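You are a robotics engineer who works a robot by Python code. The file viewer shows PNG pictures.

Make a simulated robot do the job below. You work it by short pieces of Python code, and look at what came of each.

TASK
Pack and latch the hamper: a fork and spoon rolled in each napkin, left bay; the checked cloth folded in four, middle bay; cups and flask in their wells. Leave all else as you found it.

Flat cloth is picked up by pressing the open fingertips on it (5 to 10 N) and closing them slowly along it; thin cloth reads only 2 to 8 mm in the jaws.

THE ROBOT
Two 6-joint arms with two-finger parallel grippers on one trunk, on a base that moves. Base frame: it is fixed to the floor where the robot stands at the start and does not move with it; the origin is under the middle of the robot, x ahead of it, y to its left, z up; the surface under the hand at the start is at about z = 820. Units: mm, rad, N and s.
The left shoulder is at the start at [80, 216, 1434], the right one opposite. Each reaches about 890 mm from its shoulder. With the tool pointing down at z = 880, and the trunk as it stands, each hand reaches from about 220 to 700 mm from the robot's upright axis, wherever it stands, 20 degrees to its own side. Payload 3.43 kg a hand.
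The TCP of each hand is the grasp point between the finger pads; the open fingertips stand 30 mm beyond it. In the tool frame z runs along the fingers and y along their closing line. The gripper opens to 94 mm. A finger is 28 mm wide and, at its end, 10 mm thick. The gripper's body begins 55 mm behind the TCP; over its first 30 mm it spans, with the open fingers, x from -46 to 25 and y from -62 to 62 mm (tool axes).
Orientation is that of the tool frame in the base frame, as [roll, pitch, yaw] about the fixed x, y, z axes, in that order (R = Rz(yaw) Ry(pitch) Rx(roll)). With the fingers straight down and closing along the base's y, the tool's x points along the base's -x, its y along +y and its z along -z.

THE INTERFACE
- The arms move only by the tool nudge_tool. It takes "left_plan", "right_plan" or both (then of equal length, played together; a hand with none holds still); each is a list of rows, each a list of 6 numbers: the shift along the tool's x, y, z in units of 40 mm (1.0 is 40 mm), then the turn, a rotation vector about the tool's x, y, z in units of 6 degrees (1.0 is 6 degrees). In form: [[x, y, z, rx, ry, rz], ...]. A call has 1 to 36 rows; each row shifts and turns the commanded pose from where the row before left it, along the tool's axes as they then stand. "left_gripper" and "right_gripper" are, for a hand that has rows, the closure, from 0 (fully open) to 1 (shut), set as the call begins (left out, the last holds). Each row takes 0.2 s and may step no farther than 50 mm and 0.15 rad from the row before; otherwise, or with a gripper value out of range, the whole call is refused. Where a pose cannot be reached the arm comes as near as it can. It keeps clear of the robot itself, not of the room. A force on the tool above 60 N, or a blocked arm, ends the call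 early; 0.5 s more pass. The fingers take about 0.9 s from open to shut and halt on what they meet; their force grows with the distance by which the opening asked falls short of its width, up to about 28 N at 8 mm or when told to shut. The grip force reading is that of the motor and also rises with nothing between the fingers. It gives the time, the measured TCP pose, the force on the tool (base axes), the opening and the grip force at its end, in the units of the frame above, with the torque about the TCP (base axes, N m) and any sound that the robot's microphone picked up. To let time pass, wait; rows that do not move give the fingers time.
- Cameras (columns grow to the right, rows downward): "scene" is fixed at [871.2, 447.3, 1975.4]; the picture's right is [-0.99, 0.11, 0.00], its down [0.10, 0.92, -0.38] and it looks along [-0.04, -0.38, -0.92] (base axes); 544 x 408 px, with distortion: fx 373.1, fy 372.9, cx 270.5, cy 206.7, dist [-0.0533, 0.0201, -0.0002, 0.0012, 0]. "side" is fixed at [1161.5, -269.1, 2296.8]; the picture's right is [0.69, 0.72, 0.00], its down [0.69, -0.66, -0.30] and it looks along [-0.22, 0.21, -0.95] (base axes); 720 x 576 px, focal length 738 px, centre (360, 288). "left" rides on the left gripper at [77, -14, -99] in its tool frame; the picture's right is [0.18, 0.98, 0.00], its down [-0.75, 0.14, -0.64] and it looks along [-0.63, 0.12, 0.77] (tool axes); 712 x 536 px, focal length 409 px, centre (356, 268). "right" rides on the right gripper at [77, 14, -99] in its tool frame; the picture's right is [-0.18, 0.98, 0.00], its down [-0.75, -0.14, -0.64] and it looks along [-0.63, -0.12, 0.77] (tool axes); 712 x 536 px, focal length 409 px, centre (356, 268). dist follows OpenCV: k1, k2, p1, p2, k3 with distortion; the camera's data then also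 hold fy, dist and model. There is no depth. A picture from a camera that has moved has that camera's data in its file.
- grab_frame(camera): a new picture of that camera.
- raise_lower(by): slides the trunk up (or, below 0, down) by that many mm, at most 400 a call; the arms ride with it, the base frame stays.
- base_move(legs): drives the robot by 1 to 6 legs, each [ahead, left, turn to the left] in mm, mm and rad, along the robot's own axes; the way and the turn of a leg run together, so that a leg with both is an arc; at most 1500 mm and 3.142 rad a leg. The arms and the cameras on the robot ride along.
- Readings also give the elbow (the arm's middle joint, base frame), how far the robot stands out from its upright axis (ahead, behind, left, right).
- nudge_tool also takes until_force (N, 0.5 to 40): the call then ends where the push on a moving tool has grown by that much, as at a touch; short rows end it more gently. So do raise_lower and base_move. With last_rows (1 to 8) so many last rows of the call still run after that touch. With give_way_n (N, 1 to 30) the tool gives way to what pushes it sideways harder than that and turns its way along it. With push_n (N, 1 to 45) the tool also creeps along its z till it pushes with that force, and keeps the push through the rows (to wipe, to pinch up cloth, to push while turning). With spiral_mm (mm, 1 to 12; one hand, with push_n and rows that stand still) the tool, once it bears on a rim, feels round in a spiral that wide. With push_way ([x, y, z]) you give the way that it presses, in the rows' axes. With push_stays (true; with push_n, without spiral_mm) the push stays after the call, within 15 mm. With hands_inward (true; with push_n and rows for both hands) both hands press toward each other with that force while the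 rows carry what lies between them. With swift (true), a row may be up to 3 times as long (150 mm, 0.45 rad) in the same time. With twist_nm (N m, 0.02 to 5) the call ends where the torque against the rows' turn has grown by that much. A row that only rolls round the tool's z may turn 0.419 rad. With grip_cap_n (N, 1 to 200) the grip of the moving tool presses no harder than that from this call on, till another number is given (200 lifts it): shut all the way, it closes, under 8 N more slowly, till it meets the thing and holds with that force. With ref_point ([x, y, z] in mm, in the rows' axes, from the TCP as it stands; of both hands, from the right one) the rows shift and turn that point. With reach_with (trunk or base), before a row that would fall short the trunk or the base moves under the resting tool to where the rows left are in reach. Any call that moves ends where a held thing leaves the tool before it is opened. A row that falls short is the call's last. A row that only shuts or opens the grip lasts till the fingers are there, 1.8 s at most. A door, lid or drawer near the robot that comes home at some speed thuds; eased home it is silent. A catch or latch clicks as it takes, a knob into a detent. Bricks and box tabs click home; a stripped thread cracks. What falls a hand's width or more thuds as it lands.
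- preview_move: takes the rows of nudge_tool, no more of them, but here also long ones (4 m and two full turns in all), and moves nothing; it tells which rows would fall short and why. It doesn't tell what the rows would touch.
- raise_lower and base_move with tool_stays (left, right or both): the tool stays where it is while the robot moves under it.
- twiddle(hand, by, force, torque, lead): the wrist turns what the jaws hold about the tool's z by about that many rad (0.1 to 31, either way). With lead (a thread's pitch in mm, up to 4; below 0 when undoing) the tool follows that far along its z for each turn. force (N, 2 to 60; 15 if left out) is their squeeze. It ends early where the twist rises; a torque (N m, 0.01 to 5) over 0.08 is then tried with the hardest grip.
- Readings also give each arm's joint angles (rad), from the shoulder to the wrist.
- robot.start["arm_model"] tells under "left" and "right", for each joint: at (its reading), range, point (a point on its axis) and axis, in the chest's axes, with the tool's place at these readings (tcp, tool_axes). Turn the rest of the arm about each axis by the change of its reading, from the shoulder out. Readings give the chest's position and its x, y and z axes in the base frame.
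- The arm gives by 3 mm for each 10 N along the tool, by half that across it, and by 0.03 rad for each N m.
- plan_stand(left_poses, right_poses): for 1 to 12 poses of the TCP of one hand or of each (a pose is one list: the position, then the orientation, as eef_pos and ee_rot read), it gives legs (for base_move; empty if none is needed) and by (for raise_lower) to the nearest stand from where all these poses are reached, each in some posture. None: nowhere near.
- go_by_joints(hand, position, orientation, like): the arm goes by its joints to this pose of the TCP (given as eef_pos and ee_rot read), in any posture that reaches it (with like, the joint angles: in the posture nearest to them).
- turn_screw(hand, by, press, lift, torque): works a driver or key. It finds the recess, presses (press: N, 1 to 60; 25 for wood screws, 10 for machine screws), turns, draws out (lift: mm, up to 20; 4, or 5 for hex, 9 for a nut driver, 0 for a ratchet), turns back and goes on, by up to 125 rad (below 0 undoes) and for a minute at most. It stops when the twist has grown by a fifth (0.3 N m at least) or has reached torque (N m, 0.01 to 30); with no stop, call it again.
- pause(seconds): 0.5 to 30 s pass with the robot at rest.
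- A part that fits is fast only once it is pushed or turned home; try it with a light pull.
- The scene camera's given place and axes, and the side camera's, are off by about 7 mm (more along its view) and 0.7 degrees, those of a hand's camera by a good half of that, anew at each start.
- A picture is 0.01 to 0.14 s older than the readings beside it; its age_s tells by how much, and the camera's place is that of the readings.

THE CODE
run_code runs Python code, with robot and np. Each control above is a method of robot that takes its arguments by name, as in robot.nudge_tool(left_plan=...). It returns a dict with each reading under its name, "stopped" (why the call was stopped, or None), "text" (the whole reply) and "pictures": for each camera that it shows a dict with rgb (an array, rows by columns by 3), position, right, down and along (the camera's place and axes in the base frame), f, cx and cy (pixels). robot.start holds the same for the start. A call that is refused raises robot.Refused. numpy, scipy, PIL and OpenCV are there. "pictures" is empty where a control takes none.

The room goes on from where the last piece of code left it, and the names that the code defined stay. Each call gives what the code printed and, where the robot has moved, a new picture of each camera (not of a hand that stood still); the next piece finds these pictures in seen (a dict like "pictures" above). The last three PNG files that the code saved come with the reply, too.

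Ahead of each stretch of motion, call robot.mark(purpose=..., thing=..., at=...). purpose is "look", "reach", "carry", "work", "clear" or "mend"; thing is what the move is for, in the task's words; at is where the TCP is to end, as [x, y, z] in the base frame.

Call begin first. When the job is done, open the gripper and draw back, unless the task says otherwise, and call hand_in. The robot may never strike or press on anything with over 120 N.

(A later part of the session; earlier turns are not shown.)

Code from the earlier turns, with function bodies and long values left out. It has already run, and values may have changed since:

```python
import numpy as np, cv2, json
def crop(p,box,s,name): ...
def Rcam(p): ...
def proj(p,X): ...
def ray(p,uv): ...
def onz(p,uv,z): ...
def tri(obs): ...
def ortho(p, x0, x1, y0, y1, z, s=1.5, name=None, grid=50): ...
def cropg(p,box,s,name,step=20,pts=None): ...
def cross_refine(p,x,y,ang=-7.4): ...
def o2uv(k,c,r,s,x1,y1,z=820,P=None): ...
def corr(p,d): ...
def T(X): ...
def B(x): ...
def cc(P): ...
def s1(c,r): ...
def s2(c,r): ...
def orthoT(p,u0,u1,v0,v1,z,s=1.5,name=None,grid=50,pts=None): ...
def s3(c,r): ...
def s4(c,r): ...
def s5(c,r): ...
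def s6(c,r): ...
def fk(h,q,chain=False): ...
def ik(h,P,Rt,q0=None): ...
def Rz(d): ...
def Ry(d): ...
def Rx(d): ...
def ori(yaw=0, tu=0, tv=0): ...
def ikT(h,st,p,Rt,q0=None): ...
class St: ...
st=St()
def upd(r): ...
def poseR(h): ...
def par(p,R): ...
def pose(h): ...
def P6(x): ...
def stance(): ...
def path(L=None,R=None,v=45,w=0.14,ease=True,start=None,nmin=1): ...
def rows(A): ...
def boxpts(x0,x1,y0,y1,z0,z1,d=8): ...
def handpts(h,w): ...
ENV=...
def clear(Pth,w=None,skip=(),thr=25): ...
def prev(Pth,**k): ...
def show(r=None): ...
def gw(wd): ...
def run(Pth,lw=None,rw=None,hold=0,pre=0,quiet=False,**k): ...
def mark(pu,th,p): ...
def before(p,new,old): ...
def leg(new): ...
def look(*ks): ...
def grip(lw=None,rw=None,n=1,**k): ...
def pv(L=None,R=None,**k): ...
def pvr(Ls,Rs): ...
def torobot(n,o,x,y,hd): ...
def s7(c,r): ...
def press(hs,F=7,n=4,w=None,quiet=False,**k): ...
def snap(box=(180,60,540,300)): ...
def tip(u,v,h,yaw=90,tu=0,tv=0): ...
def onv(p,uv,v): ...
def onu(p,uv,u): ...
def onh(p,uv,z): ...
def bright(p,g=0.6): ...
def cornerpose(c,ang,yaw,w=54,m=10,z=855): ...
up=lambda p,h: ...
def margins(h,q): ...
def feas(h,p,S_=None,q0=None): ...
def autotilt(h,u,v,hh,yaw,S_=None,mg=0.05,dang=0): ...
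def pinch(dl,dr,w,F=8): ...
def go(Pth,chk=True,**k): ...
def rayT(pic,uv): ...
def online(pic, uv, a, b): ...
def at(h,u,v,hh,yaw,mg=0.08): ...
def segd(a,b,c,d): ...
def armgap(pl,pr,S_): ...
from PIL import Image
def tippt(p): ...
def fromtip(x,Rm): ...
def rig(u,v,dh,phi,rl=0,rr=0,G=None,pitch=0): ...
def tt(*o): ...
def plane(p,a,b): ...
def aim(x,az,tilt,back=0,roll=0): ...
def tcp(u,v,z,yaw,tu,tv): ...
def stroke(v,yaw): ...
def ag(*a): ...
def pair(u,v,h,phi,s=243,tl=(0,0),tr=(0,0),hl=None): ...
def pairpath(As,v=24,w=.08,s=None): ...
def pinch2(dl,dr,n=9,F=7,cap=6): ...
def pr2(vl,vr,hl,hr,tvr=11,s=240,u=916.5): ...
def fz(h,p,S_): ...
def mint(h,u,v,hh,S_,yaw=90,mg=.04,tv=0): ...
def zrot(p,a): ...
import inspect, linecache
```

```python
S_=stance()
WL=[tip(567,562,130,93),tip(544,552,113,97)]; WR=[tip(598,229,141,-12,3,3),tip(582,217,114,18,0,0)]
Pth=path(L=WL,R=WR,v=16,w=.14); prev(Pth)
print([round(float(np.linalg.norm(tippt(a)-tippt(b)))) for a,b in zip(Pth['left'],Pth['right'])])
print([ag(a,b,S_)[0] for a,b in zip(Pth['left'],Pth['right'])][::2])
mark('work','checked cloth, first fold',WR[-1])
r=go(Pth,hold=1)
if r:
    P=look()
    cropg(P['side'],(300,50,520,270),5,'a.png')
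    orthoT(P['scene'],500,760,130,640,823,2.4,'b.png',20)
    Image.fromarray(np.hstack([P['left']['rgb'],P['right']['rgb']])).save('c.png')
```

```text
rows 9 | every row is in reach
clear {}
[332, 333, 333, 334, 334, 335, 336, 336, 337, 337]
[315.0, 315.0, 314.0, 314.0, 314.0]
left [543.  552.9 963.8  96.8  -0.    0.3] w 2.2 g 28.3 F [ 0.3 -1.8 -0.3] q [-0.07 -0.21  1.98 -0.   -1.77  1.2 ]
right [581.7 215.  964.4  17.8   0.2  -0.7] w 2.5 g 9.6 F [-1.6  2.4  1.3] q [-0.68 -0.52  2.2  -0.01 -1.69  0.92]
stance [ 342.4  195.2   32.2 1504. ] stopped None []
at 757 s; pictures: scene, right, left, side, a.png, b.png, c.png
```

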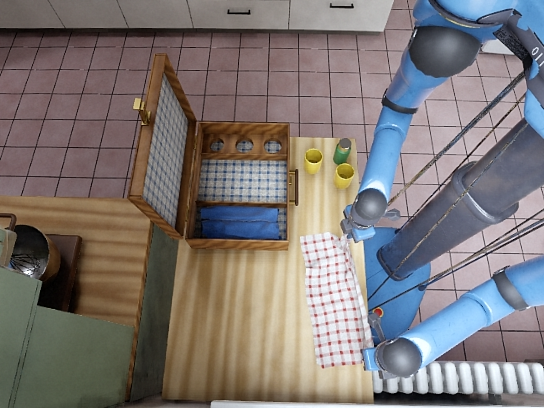

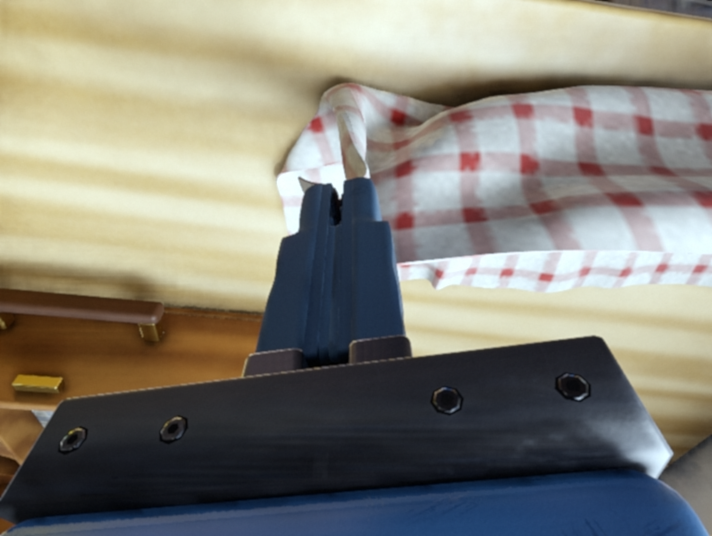

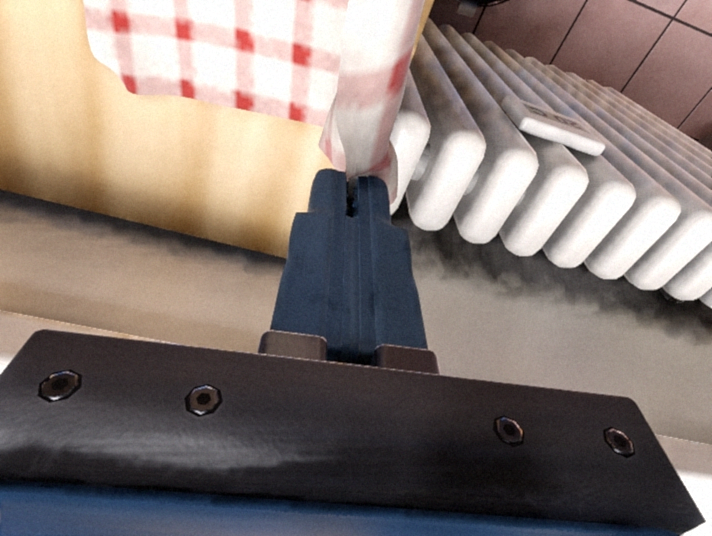

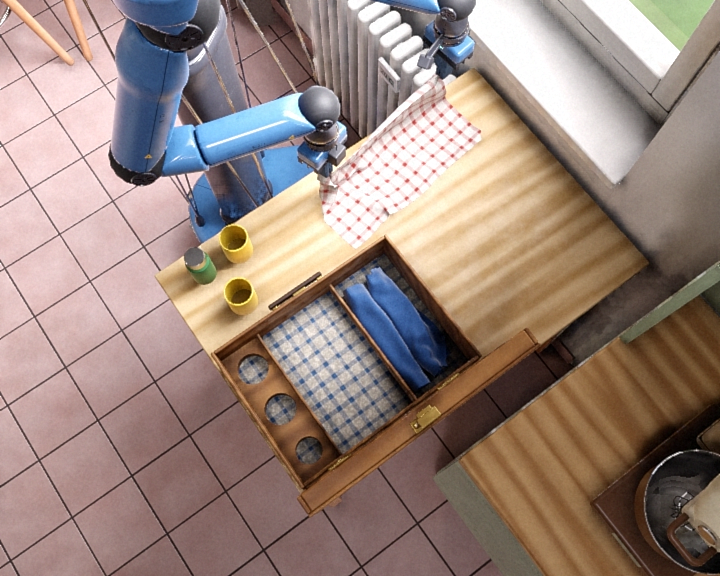

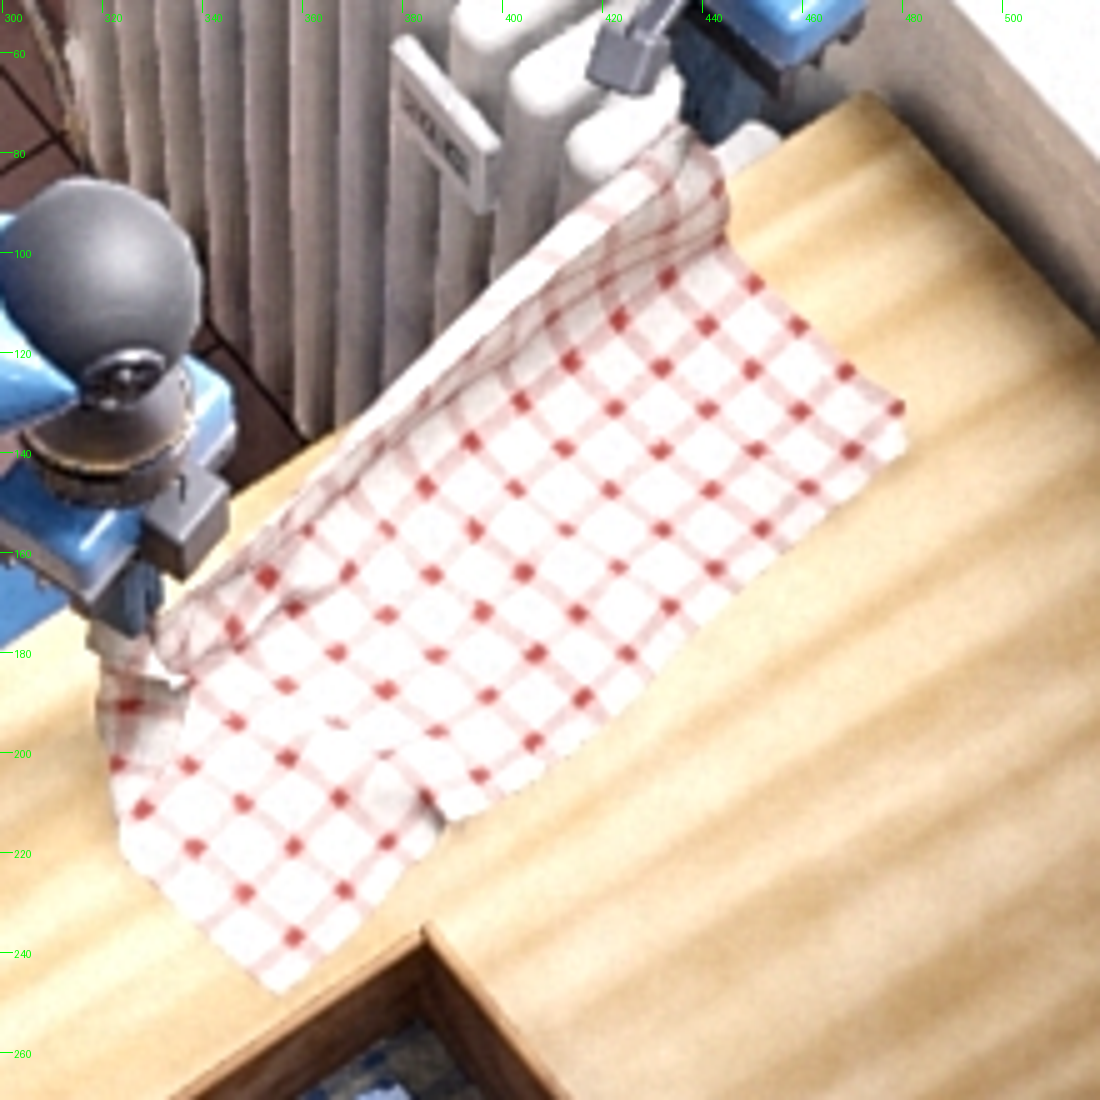

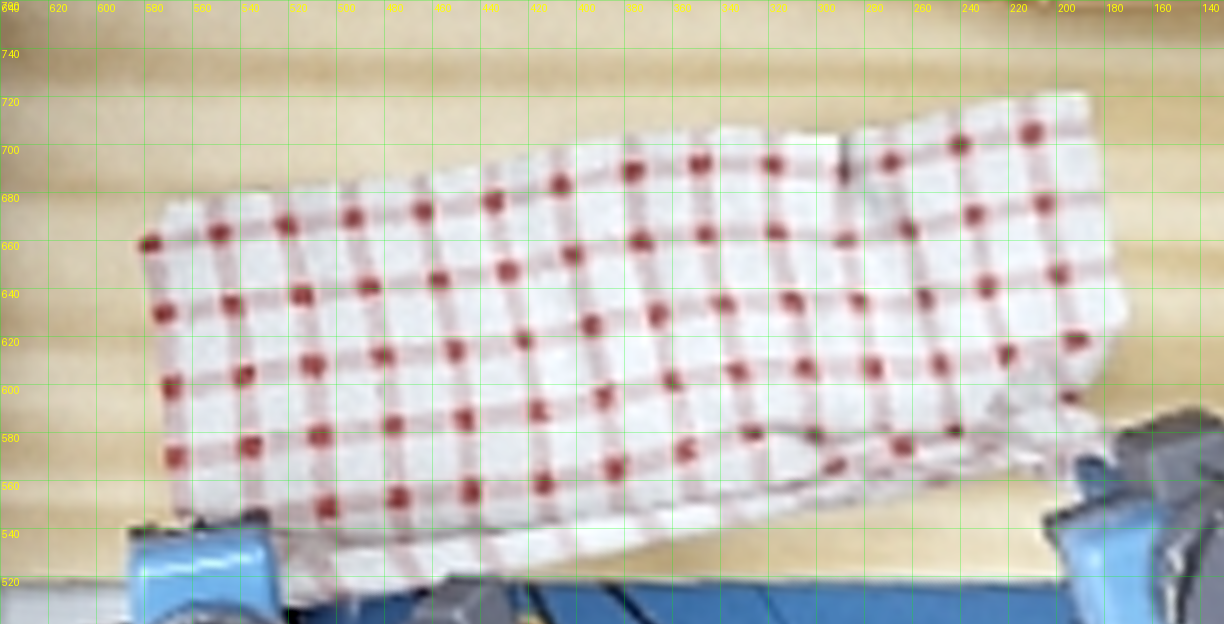

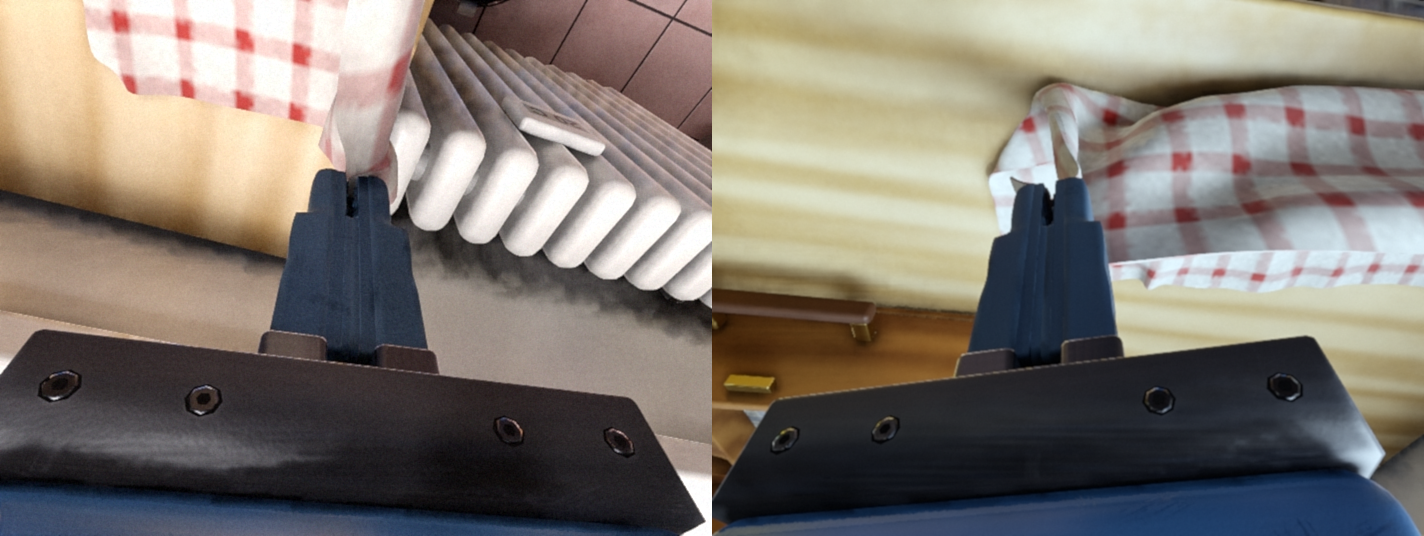

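```python
WL=[tip(578,555,79,97),tip(613,559,45,97)]; WR=[tip(617,219,80,14),tip(652,223,47,10)]
Pth=path(L=WL,R=WR,v=12,w=.14); print(clear(Pth,skip=('table',)))
print([round(float(np.linalg.norm(tippt(a)-tippt(b)))) for a,b in zip(Pth['left'],Pth['right'])])
r=go(Pth,hold=1)
if r:
    P=look()
    cropg(P['side'],(300,50,520,270),5,'a.png')
    orthoT(P['scene'],500,760,130,640,826,2.4,'b.png',20)
```

```text
{}
[341, 340, 340, 339, 339, 338, 338, 338, 338, 338, 338]
left [613.3 559.5 895.8  97.1  -0.1  -0. ] w 2.2 g 27.9 F [-0.6 -1.7  1.6] q [-0.15 -0.02  1.58  0.   -1.56  1.28]
right [652.1 223.1 898.4  10.3  -0.1   0.1] w 2.5 g 9.6 F [-3.1  2.1  0.7] q [-0.36 -0.39  1.92  0.   -1.52  0.74]
stance [ 342.2  195.1   32.2 1504. ] stopped None []
at 759 s; pictures: scene, right, left, side, a.png, b.png
```

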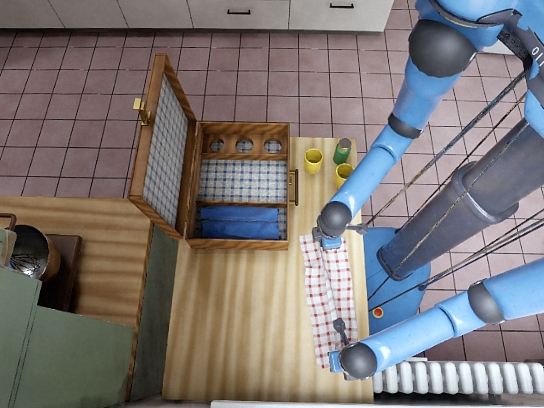

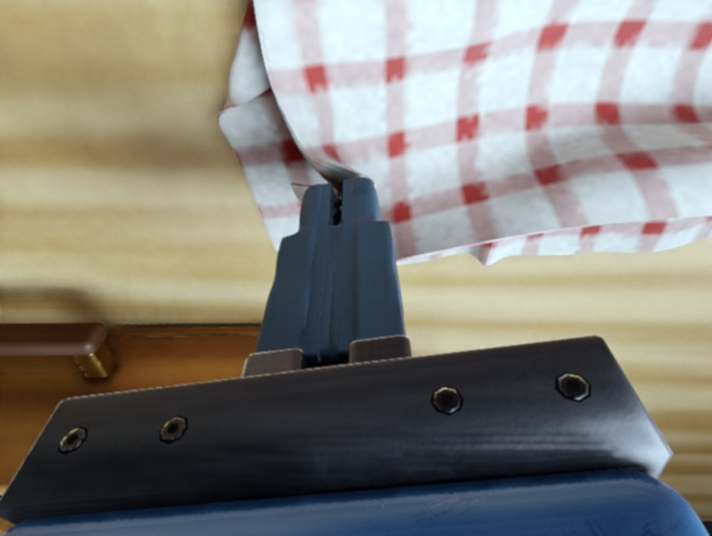

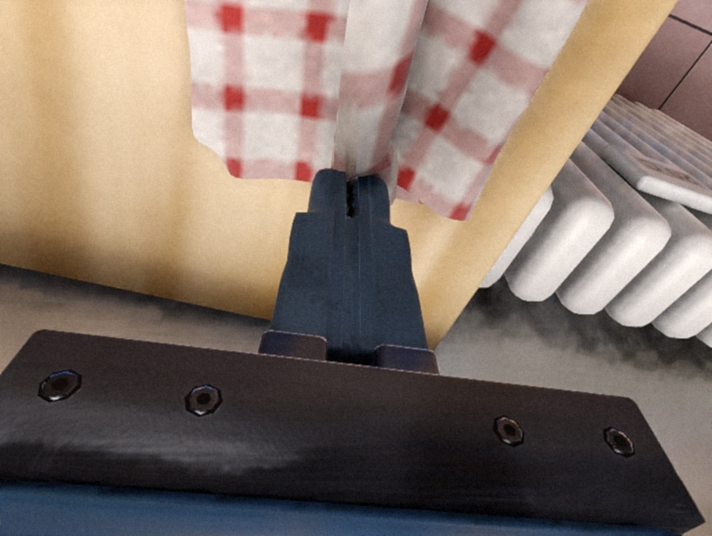

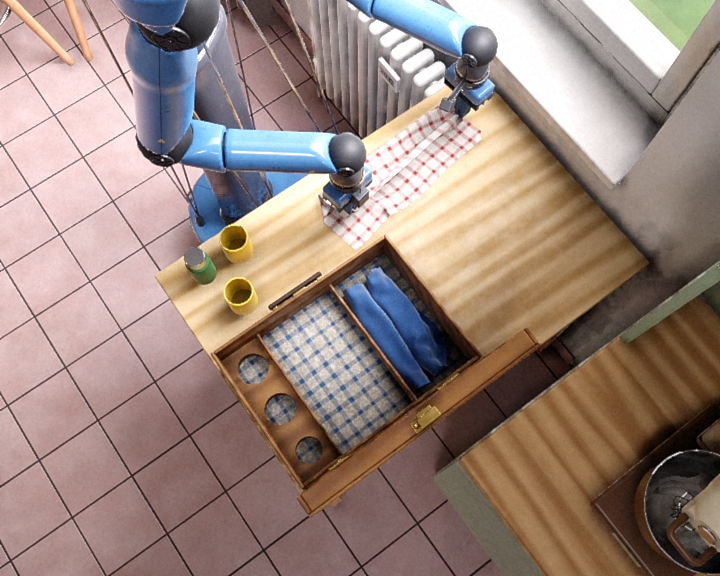

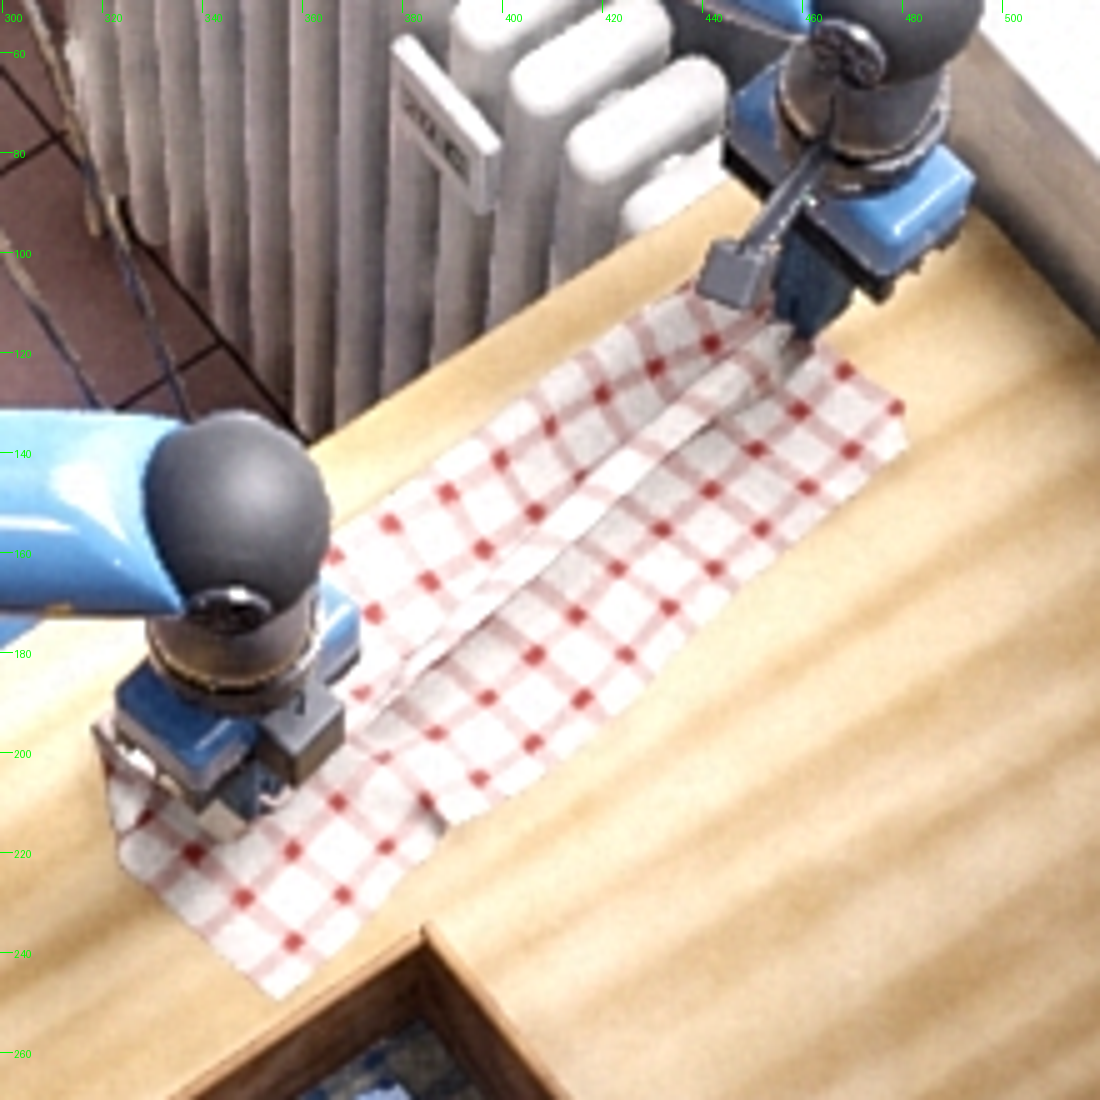

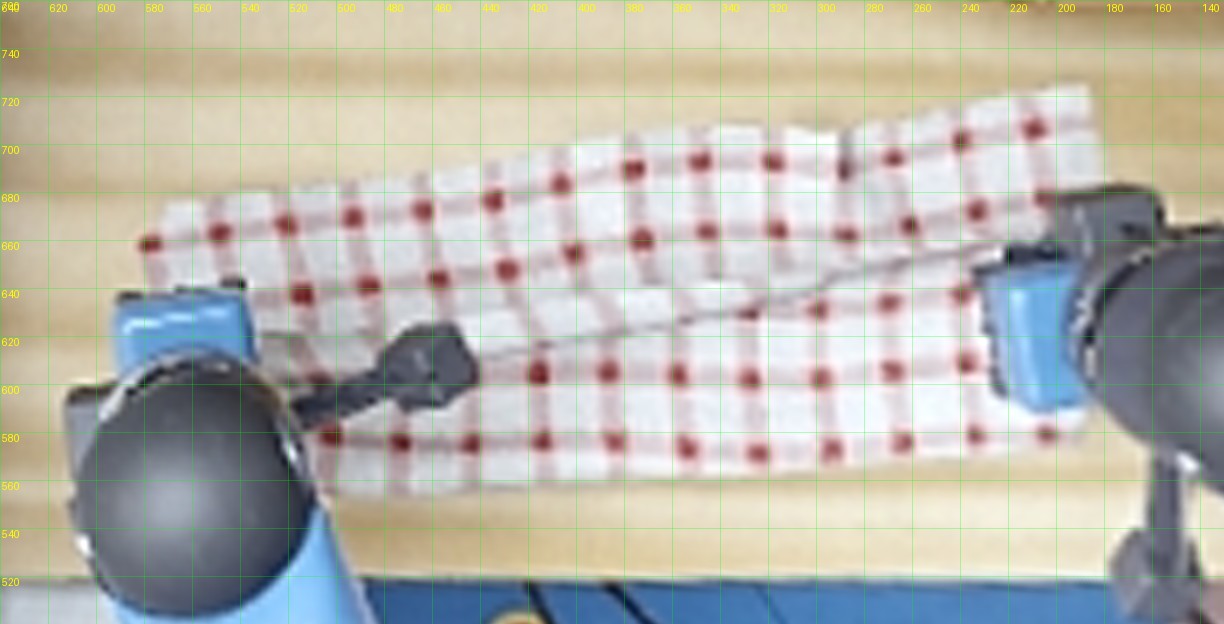

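```python
R_=P['right'];L_=P['left']
for uv in [(402,210),(400,262),(550,232),(700,218),(397,144),(316,77),(395,68)]:
    print(uv,[np.round(onh(R_,uv,z)) for z in(845,860,868)])
cropg(R_,(180,0,560,300),3,'a.png',20)
cropg(L_,(170,0,600,280),2.6,'b.png',20)
cropg(P['side'],(310,170,400,260),10,'c.png',10)
```

```text
(402, 210) [array([665., 245., 845.]), array([656., 243., 860.]), array([651., 241., 868.])]
(400, 262) [array([694., 246., 845.]), array([682., 243., 860.]), array([676., 242., 868.])]
(550, 232) [array([678., 313., 845.]), array([667., 304., 860.]), array([661., 300., 868.])]
(700, 218) [array([671., 378., 845.]), array([661., 363., 860.]), array([656., 355., 868.])]
(397, 144) [array([635., 241., 845.]), array([629., 239., 860.]), array([625., 238., 868.])]
(316, 77) [array([611., 211., 845.]), array([607., 212., 860.]), array([604., 213., 868.])]
(395, 68) [array([608., 238., 845.]), array([604., 237., 860.]), array([602., 236., 868.])]
at 759 s; pictures: a.png, b.png, c.png
```

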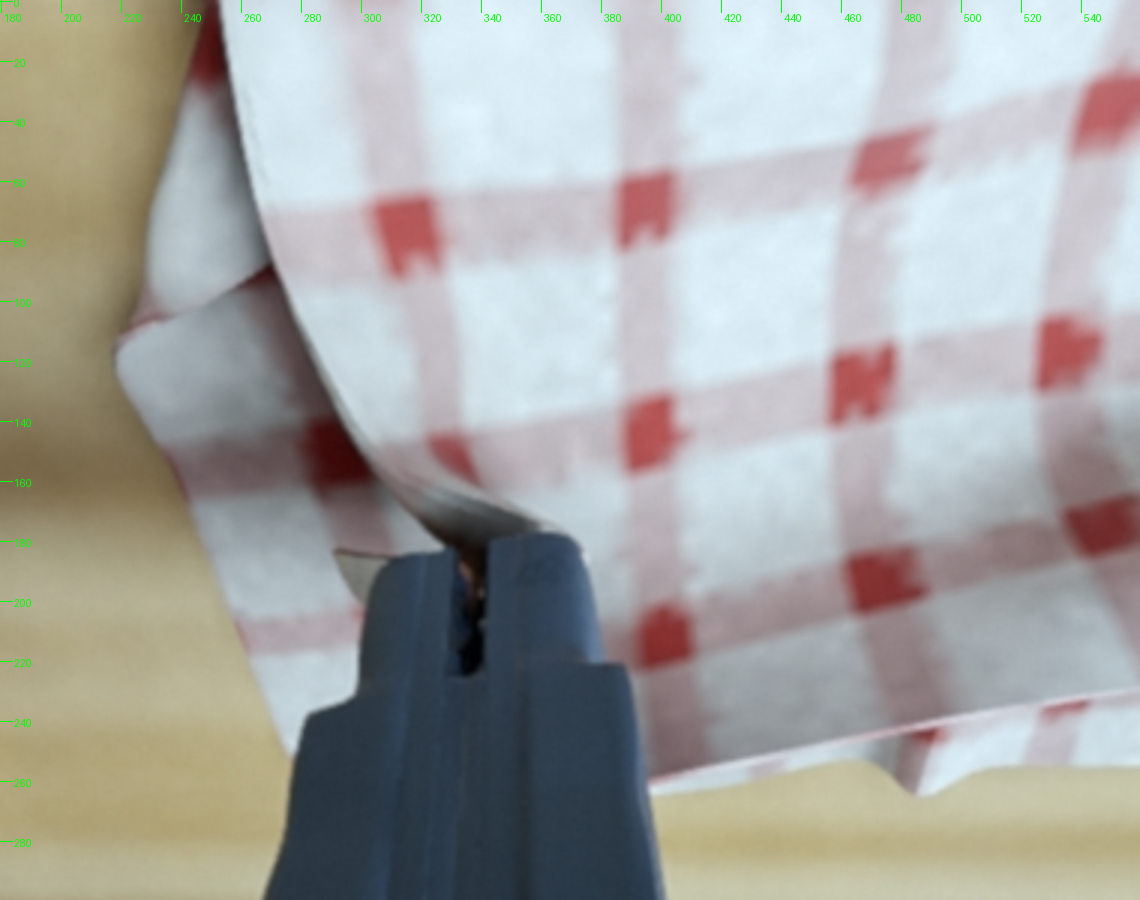

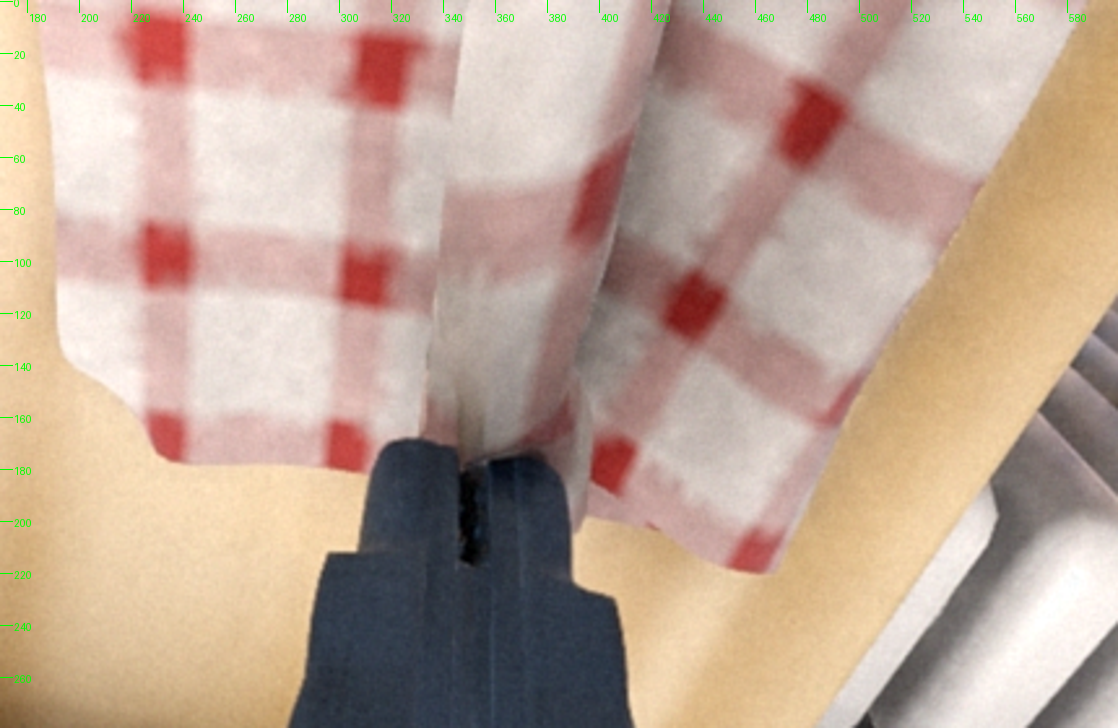

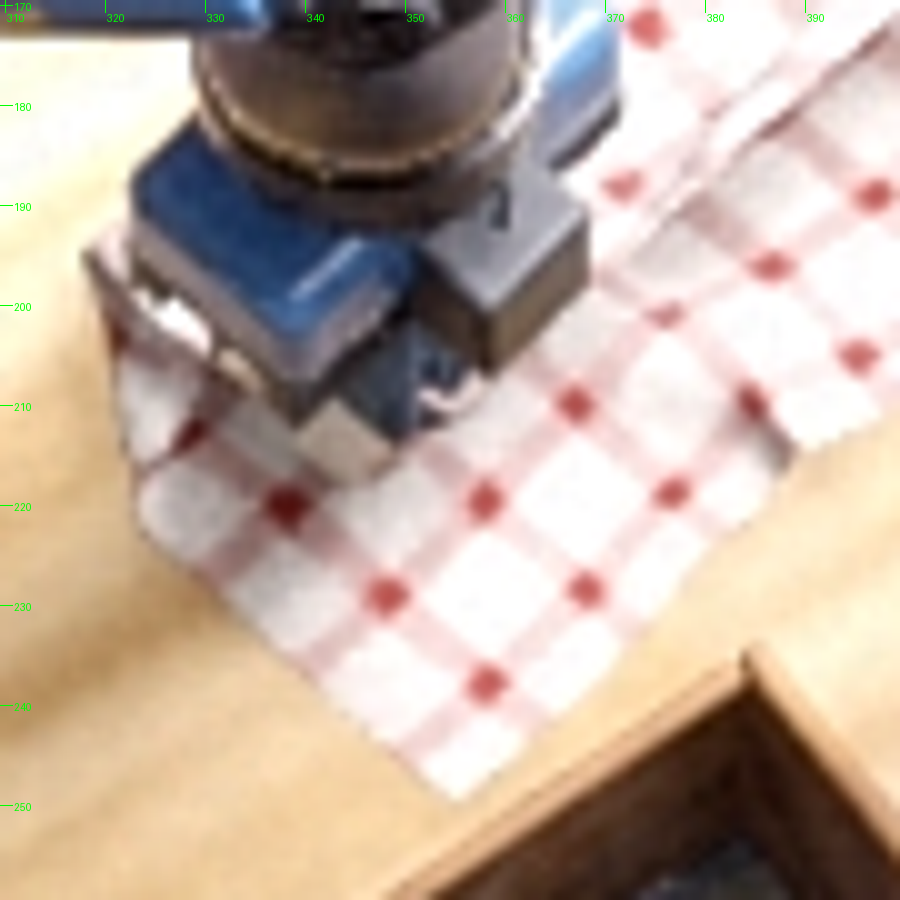

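```python
WL=[tip(637,561,22,97),tip(653,563,10,97)]; WR=[tip(676,223,25,9),tip(692,224,14,8)]
Pth=path(L=WL,R=WR,v=9,w=.14); print(clear(Pth,skip=('table',)))
print([round(float(np.linalg.norm(tippt(a)-tippt(b)))) for a,b in zip(Pth['left'],Pth['right'])])
r=go(Pth,hold=1)
if r:
    P=look()
    cropg(P['side'],(300,50,520,270),5,'a.png')
    orthoT(P['scene'],500,760,130,640,826,2.4,'b.png',20)
```

```text
{('right', 'body', 'hamL'): (20, 8), ('right', 'body', 'hamN'): (16, 8)}
[339, 339, 339, 339, 340, 340, 341, 341, 341]
left [653.2 562.6 861.   97.1  -0.1  -0.1] w 2.2 g 27.9 F [-0.7 -4.1  0.2] q [-0.18  0.11  1.32  0.   -1.43  1.32]
right [692.2 224.2 865.    7.7  -0.1   0.2] w 2.5 g 9.9 F [-3.   4.  -0.6] q [-0.23 -0.3   1.74  0.   -1.44  0.65]
stance [ 342.4  195.3   32.2 1504. ] stopped None []
at 761 s; pictures: scene, right, left, side, a.png, b.png
```

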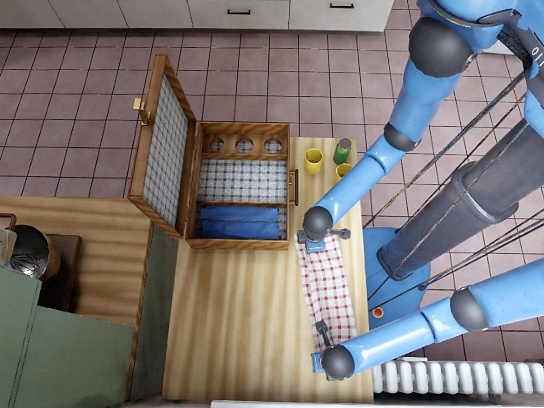

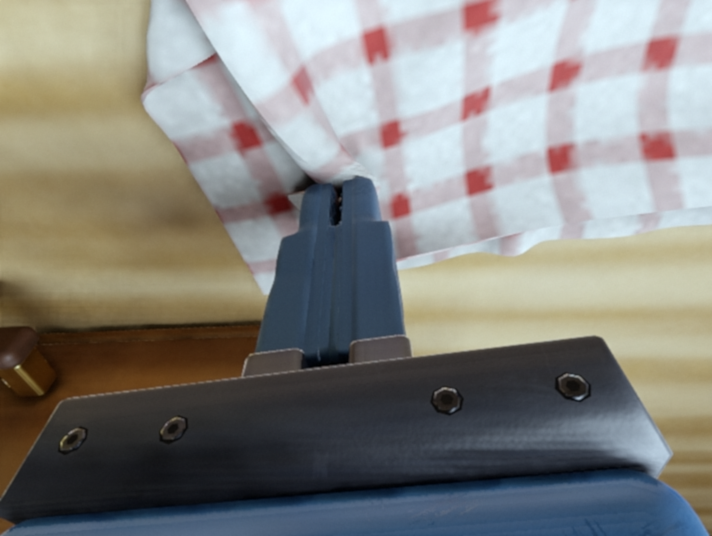

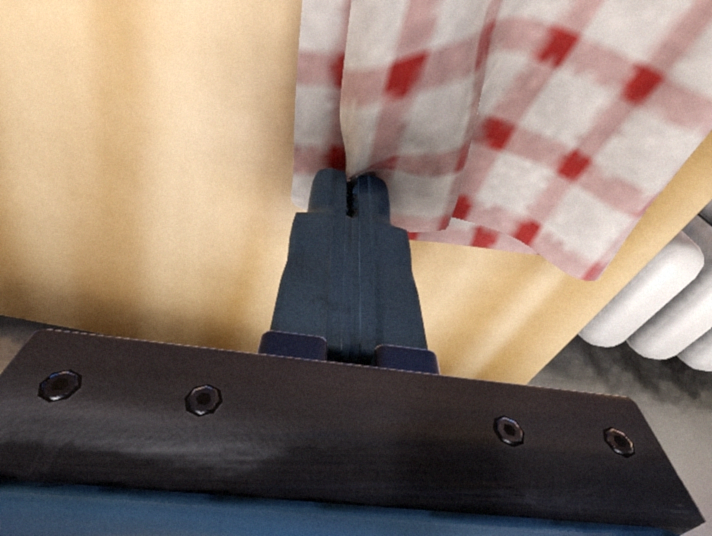

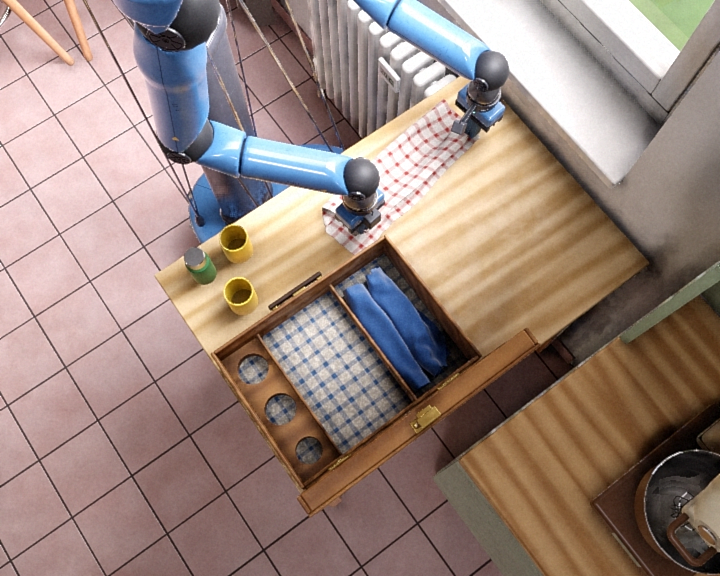

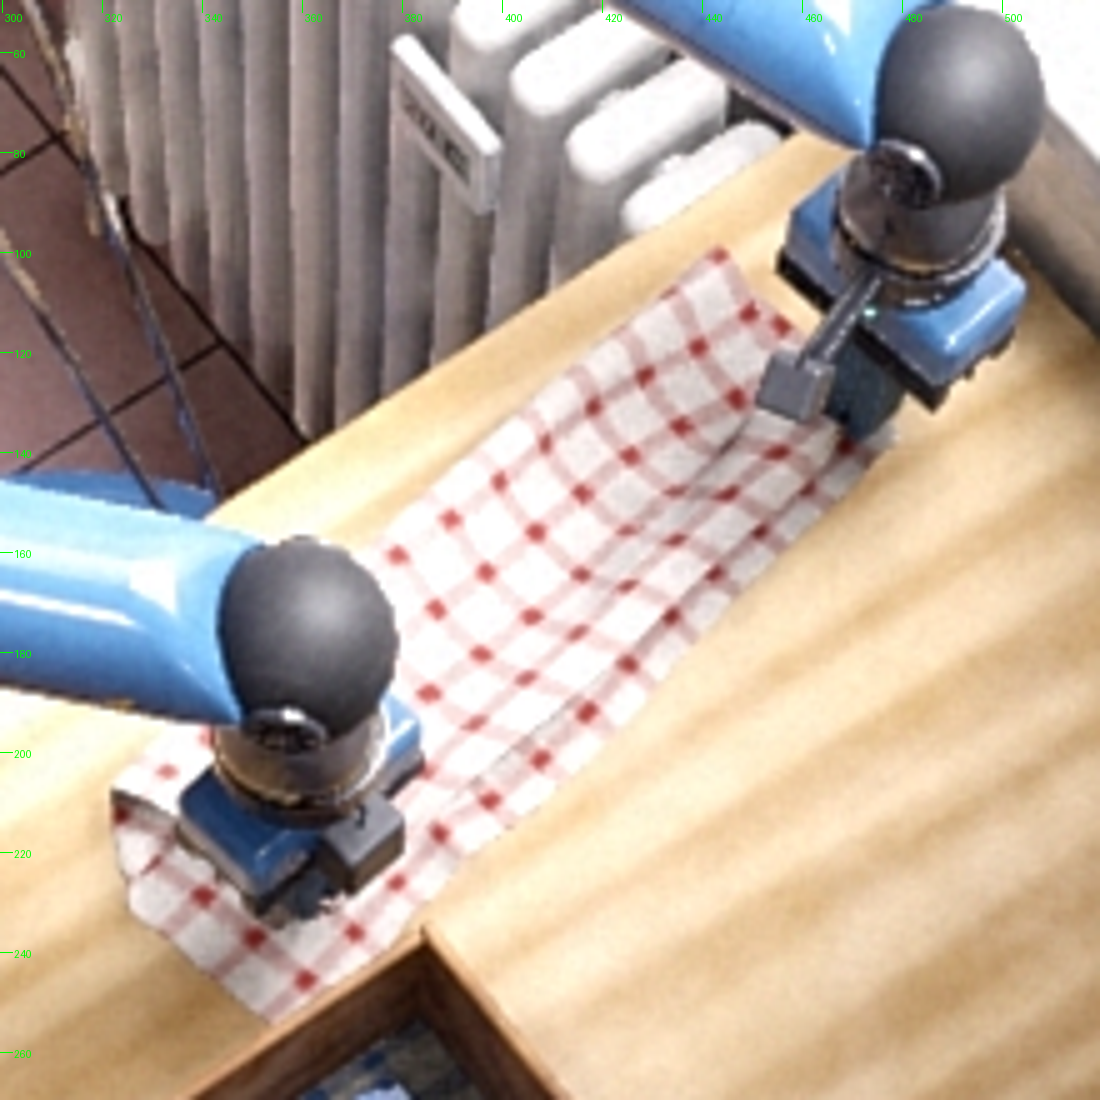

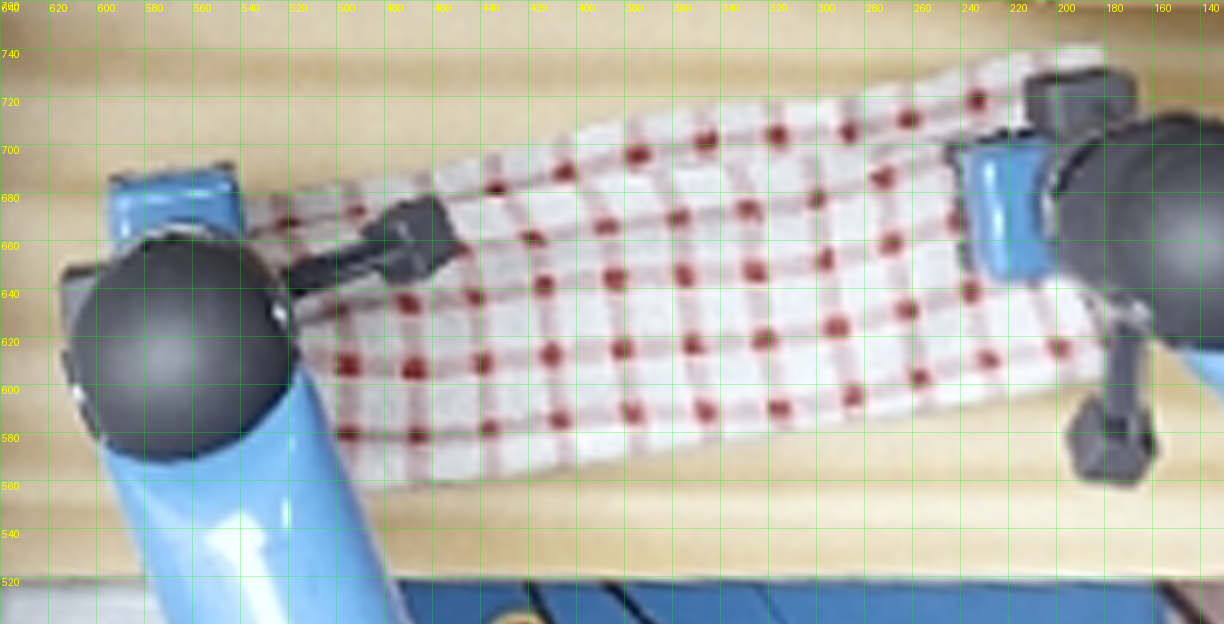

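```python
WL=[tip(674,564,8,99)]; WR=[tip(696,224,12,8)]
Pth=path(L=WL,R=WR,v=7,w=.14); print(clear(Pth,skip=('table',)))
print([round(float(np.linalg.norm(tippt(a)-tippt(b)))) for a,b in zip(Pth['left'],Pth['right'])])
r=go(Pth,hold=1)
if r:
    P=look()
    cropg(P['side'],(300,70,510,280),5,'a.png')
    orthoT(P['scene'],520,780,130,640,826,2.4,'b.png',20)
```

```text
{('right', 'body', 'hamL'): (16, 5), ('right', 'body', 'hamN'): (12, 5)}
[340, 340, 340, 341, 341, 341]
left [673.9 564.  859.   98.8  -0.2   0.1] w 2.2 g 28.5 F [-0.5 -2.9 -0.4] q [-0.2   0.17  1.24 -0.   -1.41  1.36]
right [696.6 223.7 863.1   7.9   0.3  -0.3] w 2.5 g 9.7 F [-3.2  3.8  0.1] q [-0.22 -0.29  1.73 -0.01 -1.44  0.65]
stance [ 342.7  195.4   32.2 1504. ] stopped None []
at 763 s; pictures: scene, right, left, side, a.png, b.png
```

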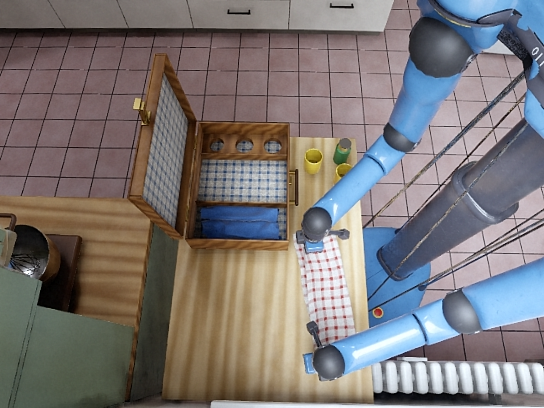

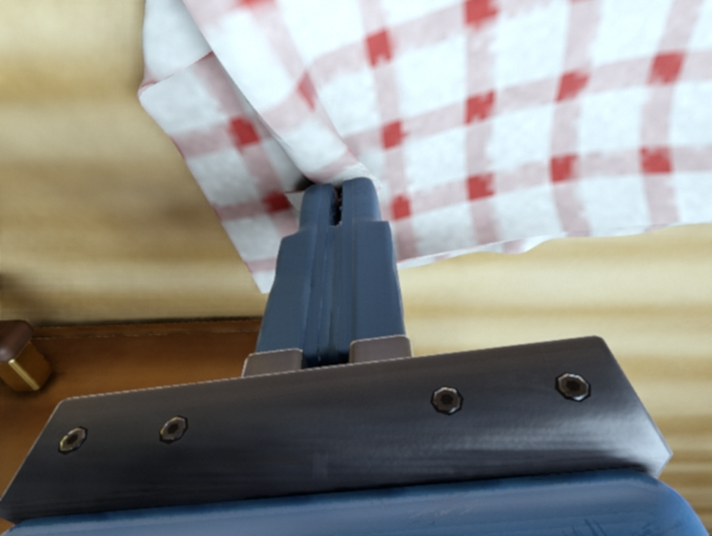

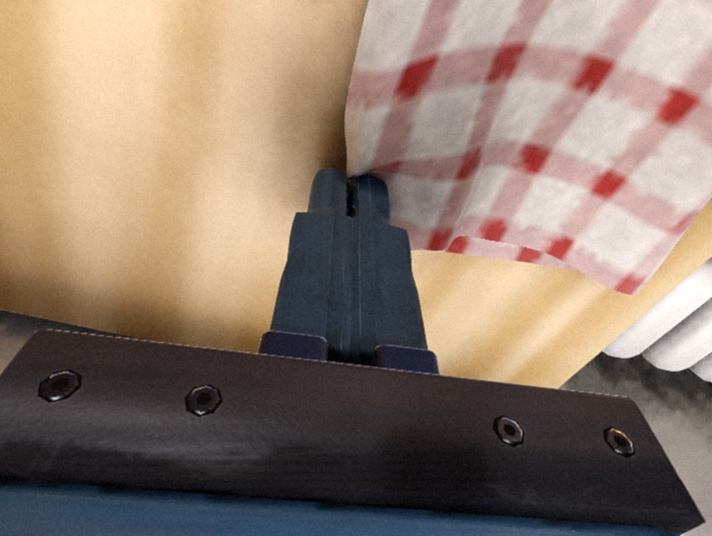

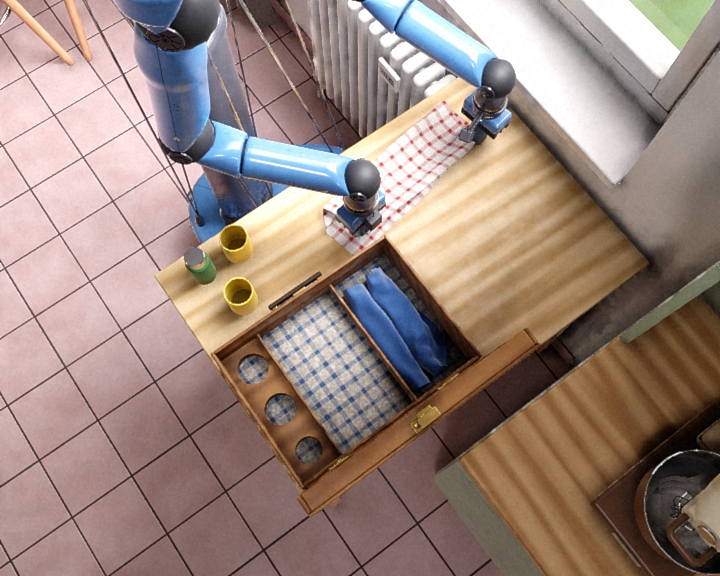

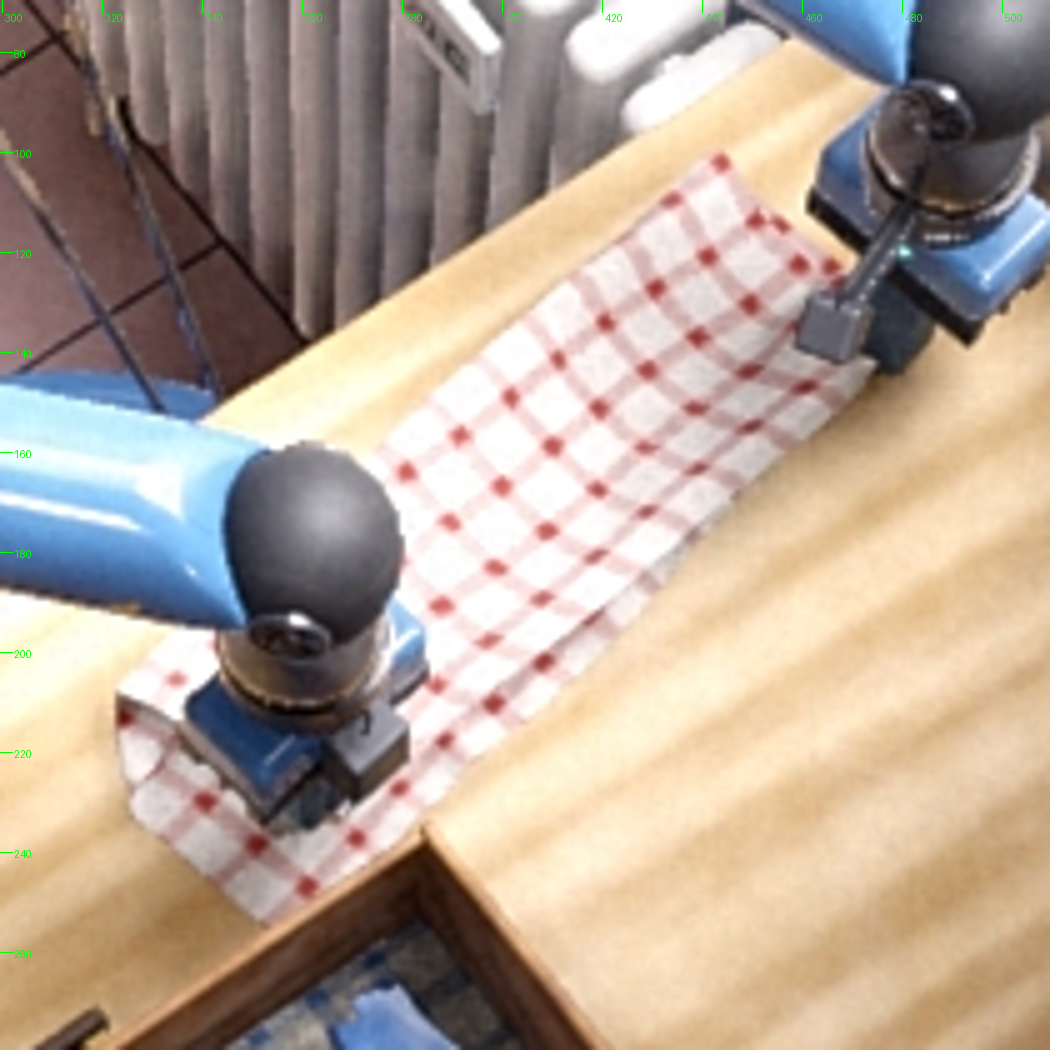

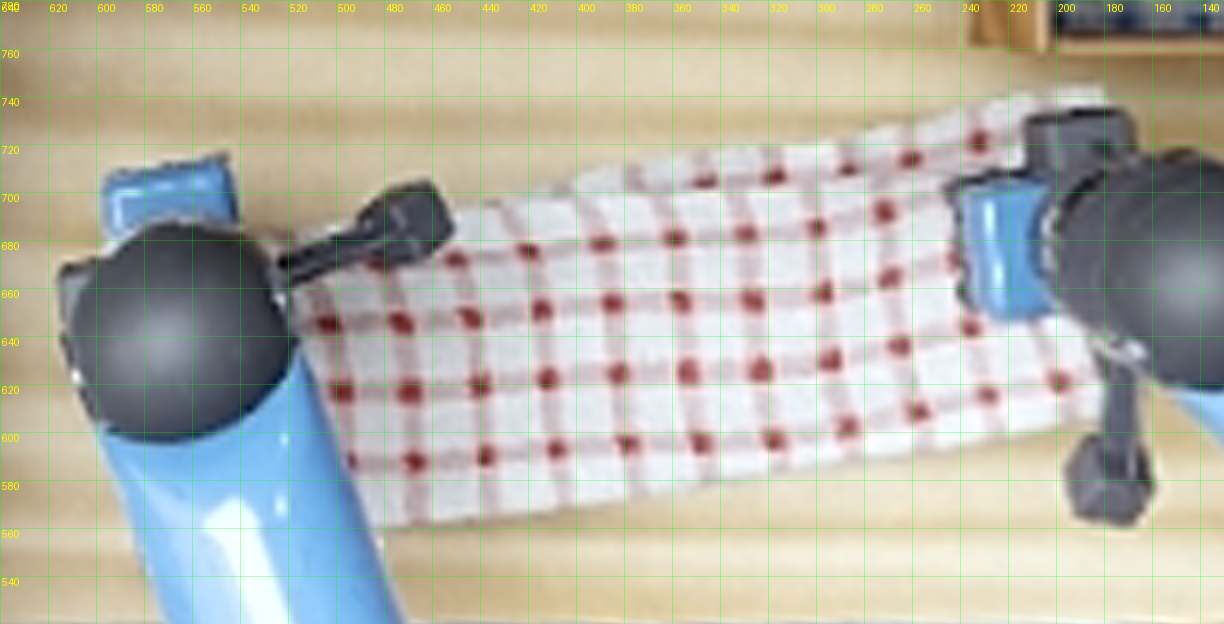

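```python
for hd in (20,15,12,8,4,0):
    S1=np.array([342.5,195.3,hd,1504.])
    print(hd,[fz('left',tip(*a),S1) for a in [(613,568,0,5),(628,470,100,6),(642,380,190,8),(657,285,100,10),(674,195,8,12)]], fz('right',tip(674,190,0,10),S1))
for hd in (12,4,-4):
  for ch in (1504,1470,1434):
    S1=np.array([342.5,195.3,hd,ch])
    print(hd,ch,[fz('right',tip(*a),S1) for a in [(674,190,0,10),(700,170,300,30,20,5),(820,2,300,90,25,0),(820,2,200,90,10,0),(920,2,110,90),(1010,2,25,90),(1010,2,25,90,15)]])
```

```text
Traceback (most recent call last):
  File "code310", line 3, in <module>
    print(hd,[fz('left',tip(*a),S1) for a in [(613,568,0,5),(628,470,100,6),(642,380,190,8),(657,285,100,10),(674,195,8,12)]], fz('right',tip(674,190,0,10),S1))
              ~~^^^^^^^^^^^^^^^^^^^
  File "code281", line 3, in fz
    q,e,_=feas(h,p,S_); return (round(float(e),1),round(float(margins(h,q).min()),2),int(np.argmin(margins(h,q))))
          ~~~~^^^^^^^^
  File "code53", line 5, in feas
    q,e,pts=ikT(h,S_ or stance(),p[:3],ori(*p[3:]),q0); return q,e,pts
                  ^^^^^^^^^^^^^^
ValueError: The truth value of an array with more than one element is ambiguous. Use a.any() or a.all()
at 763 s; pictures: none, as the robot has not moved
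```

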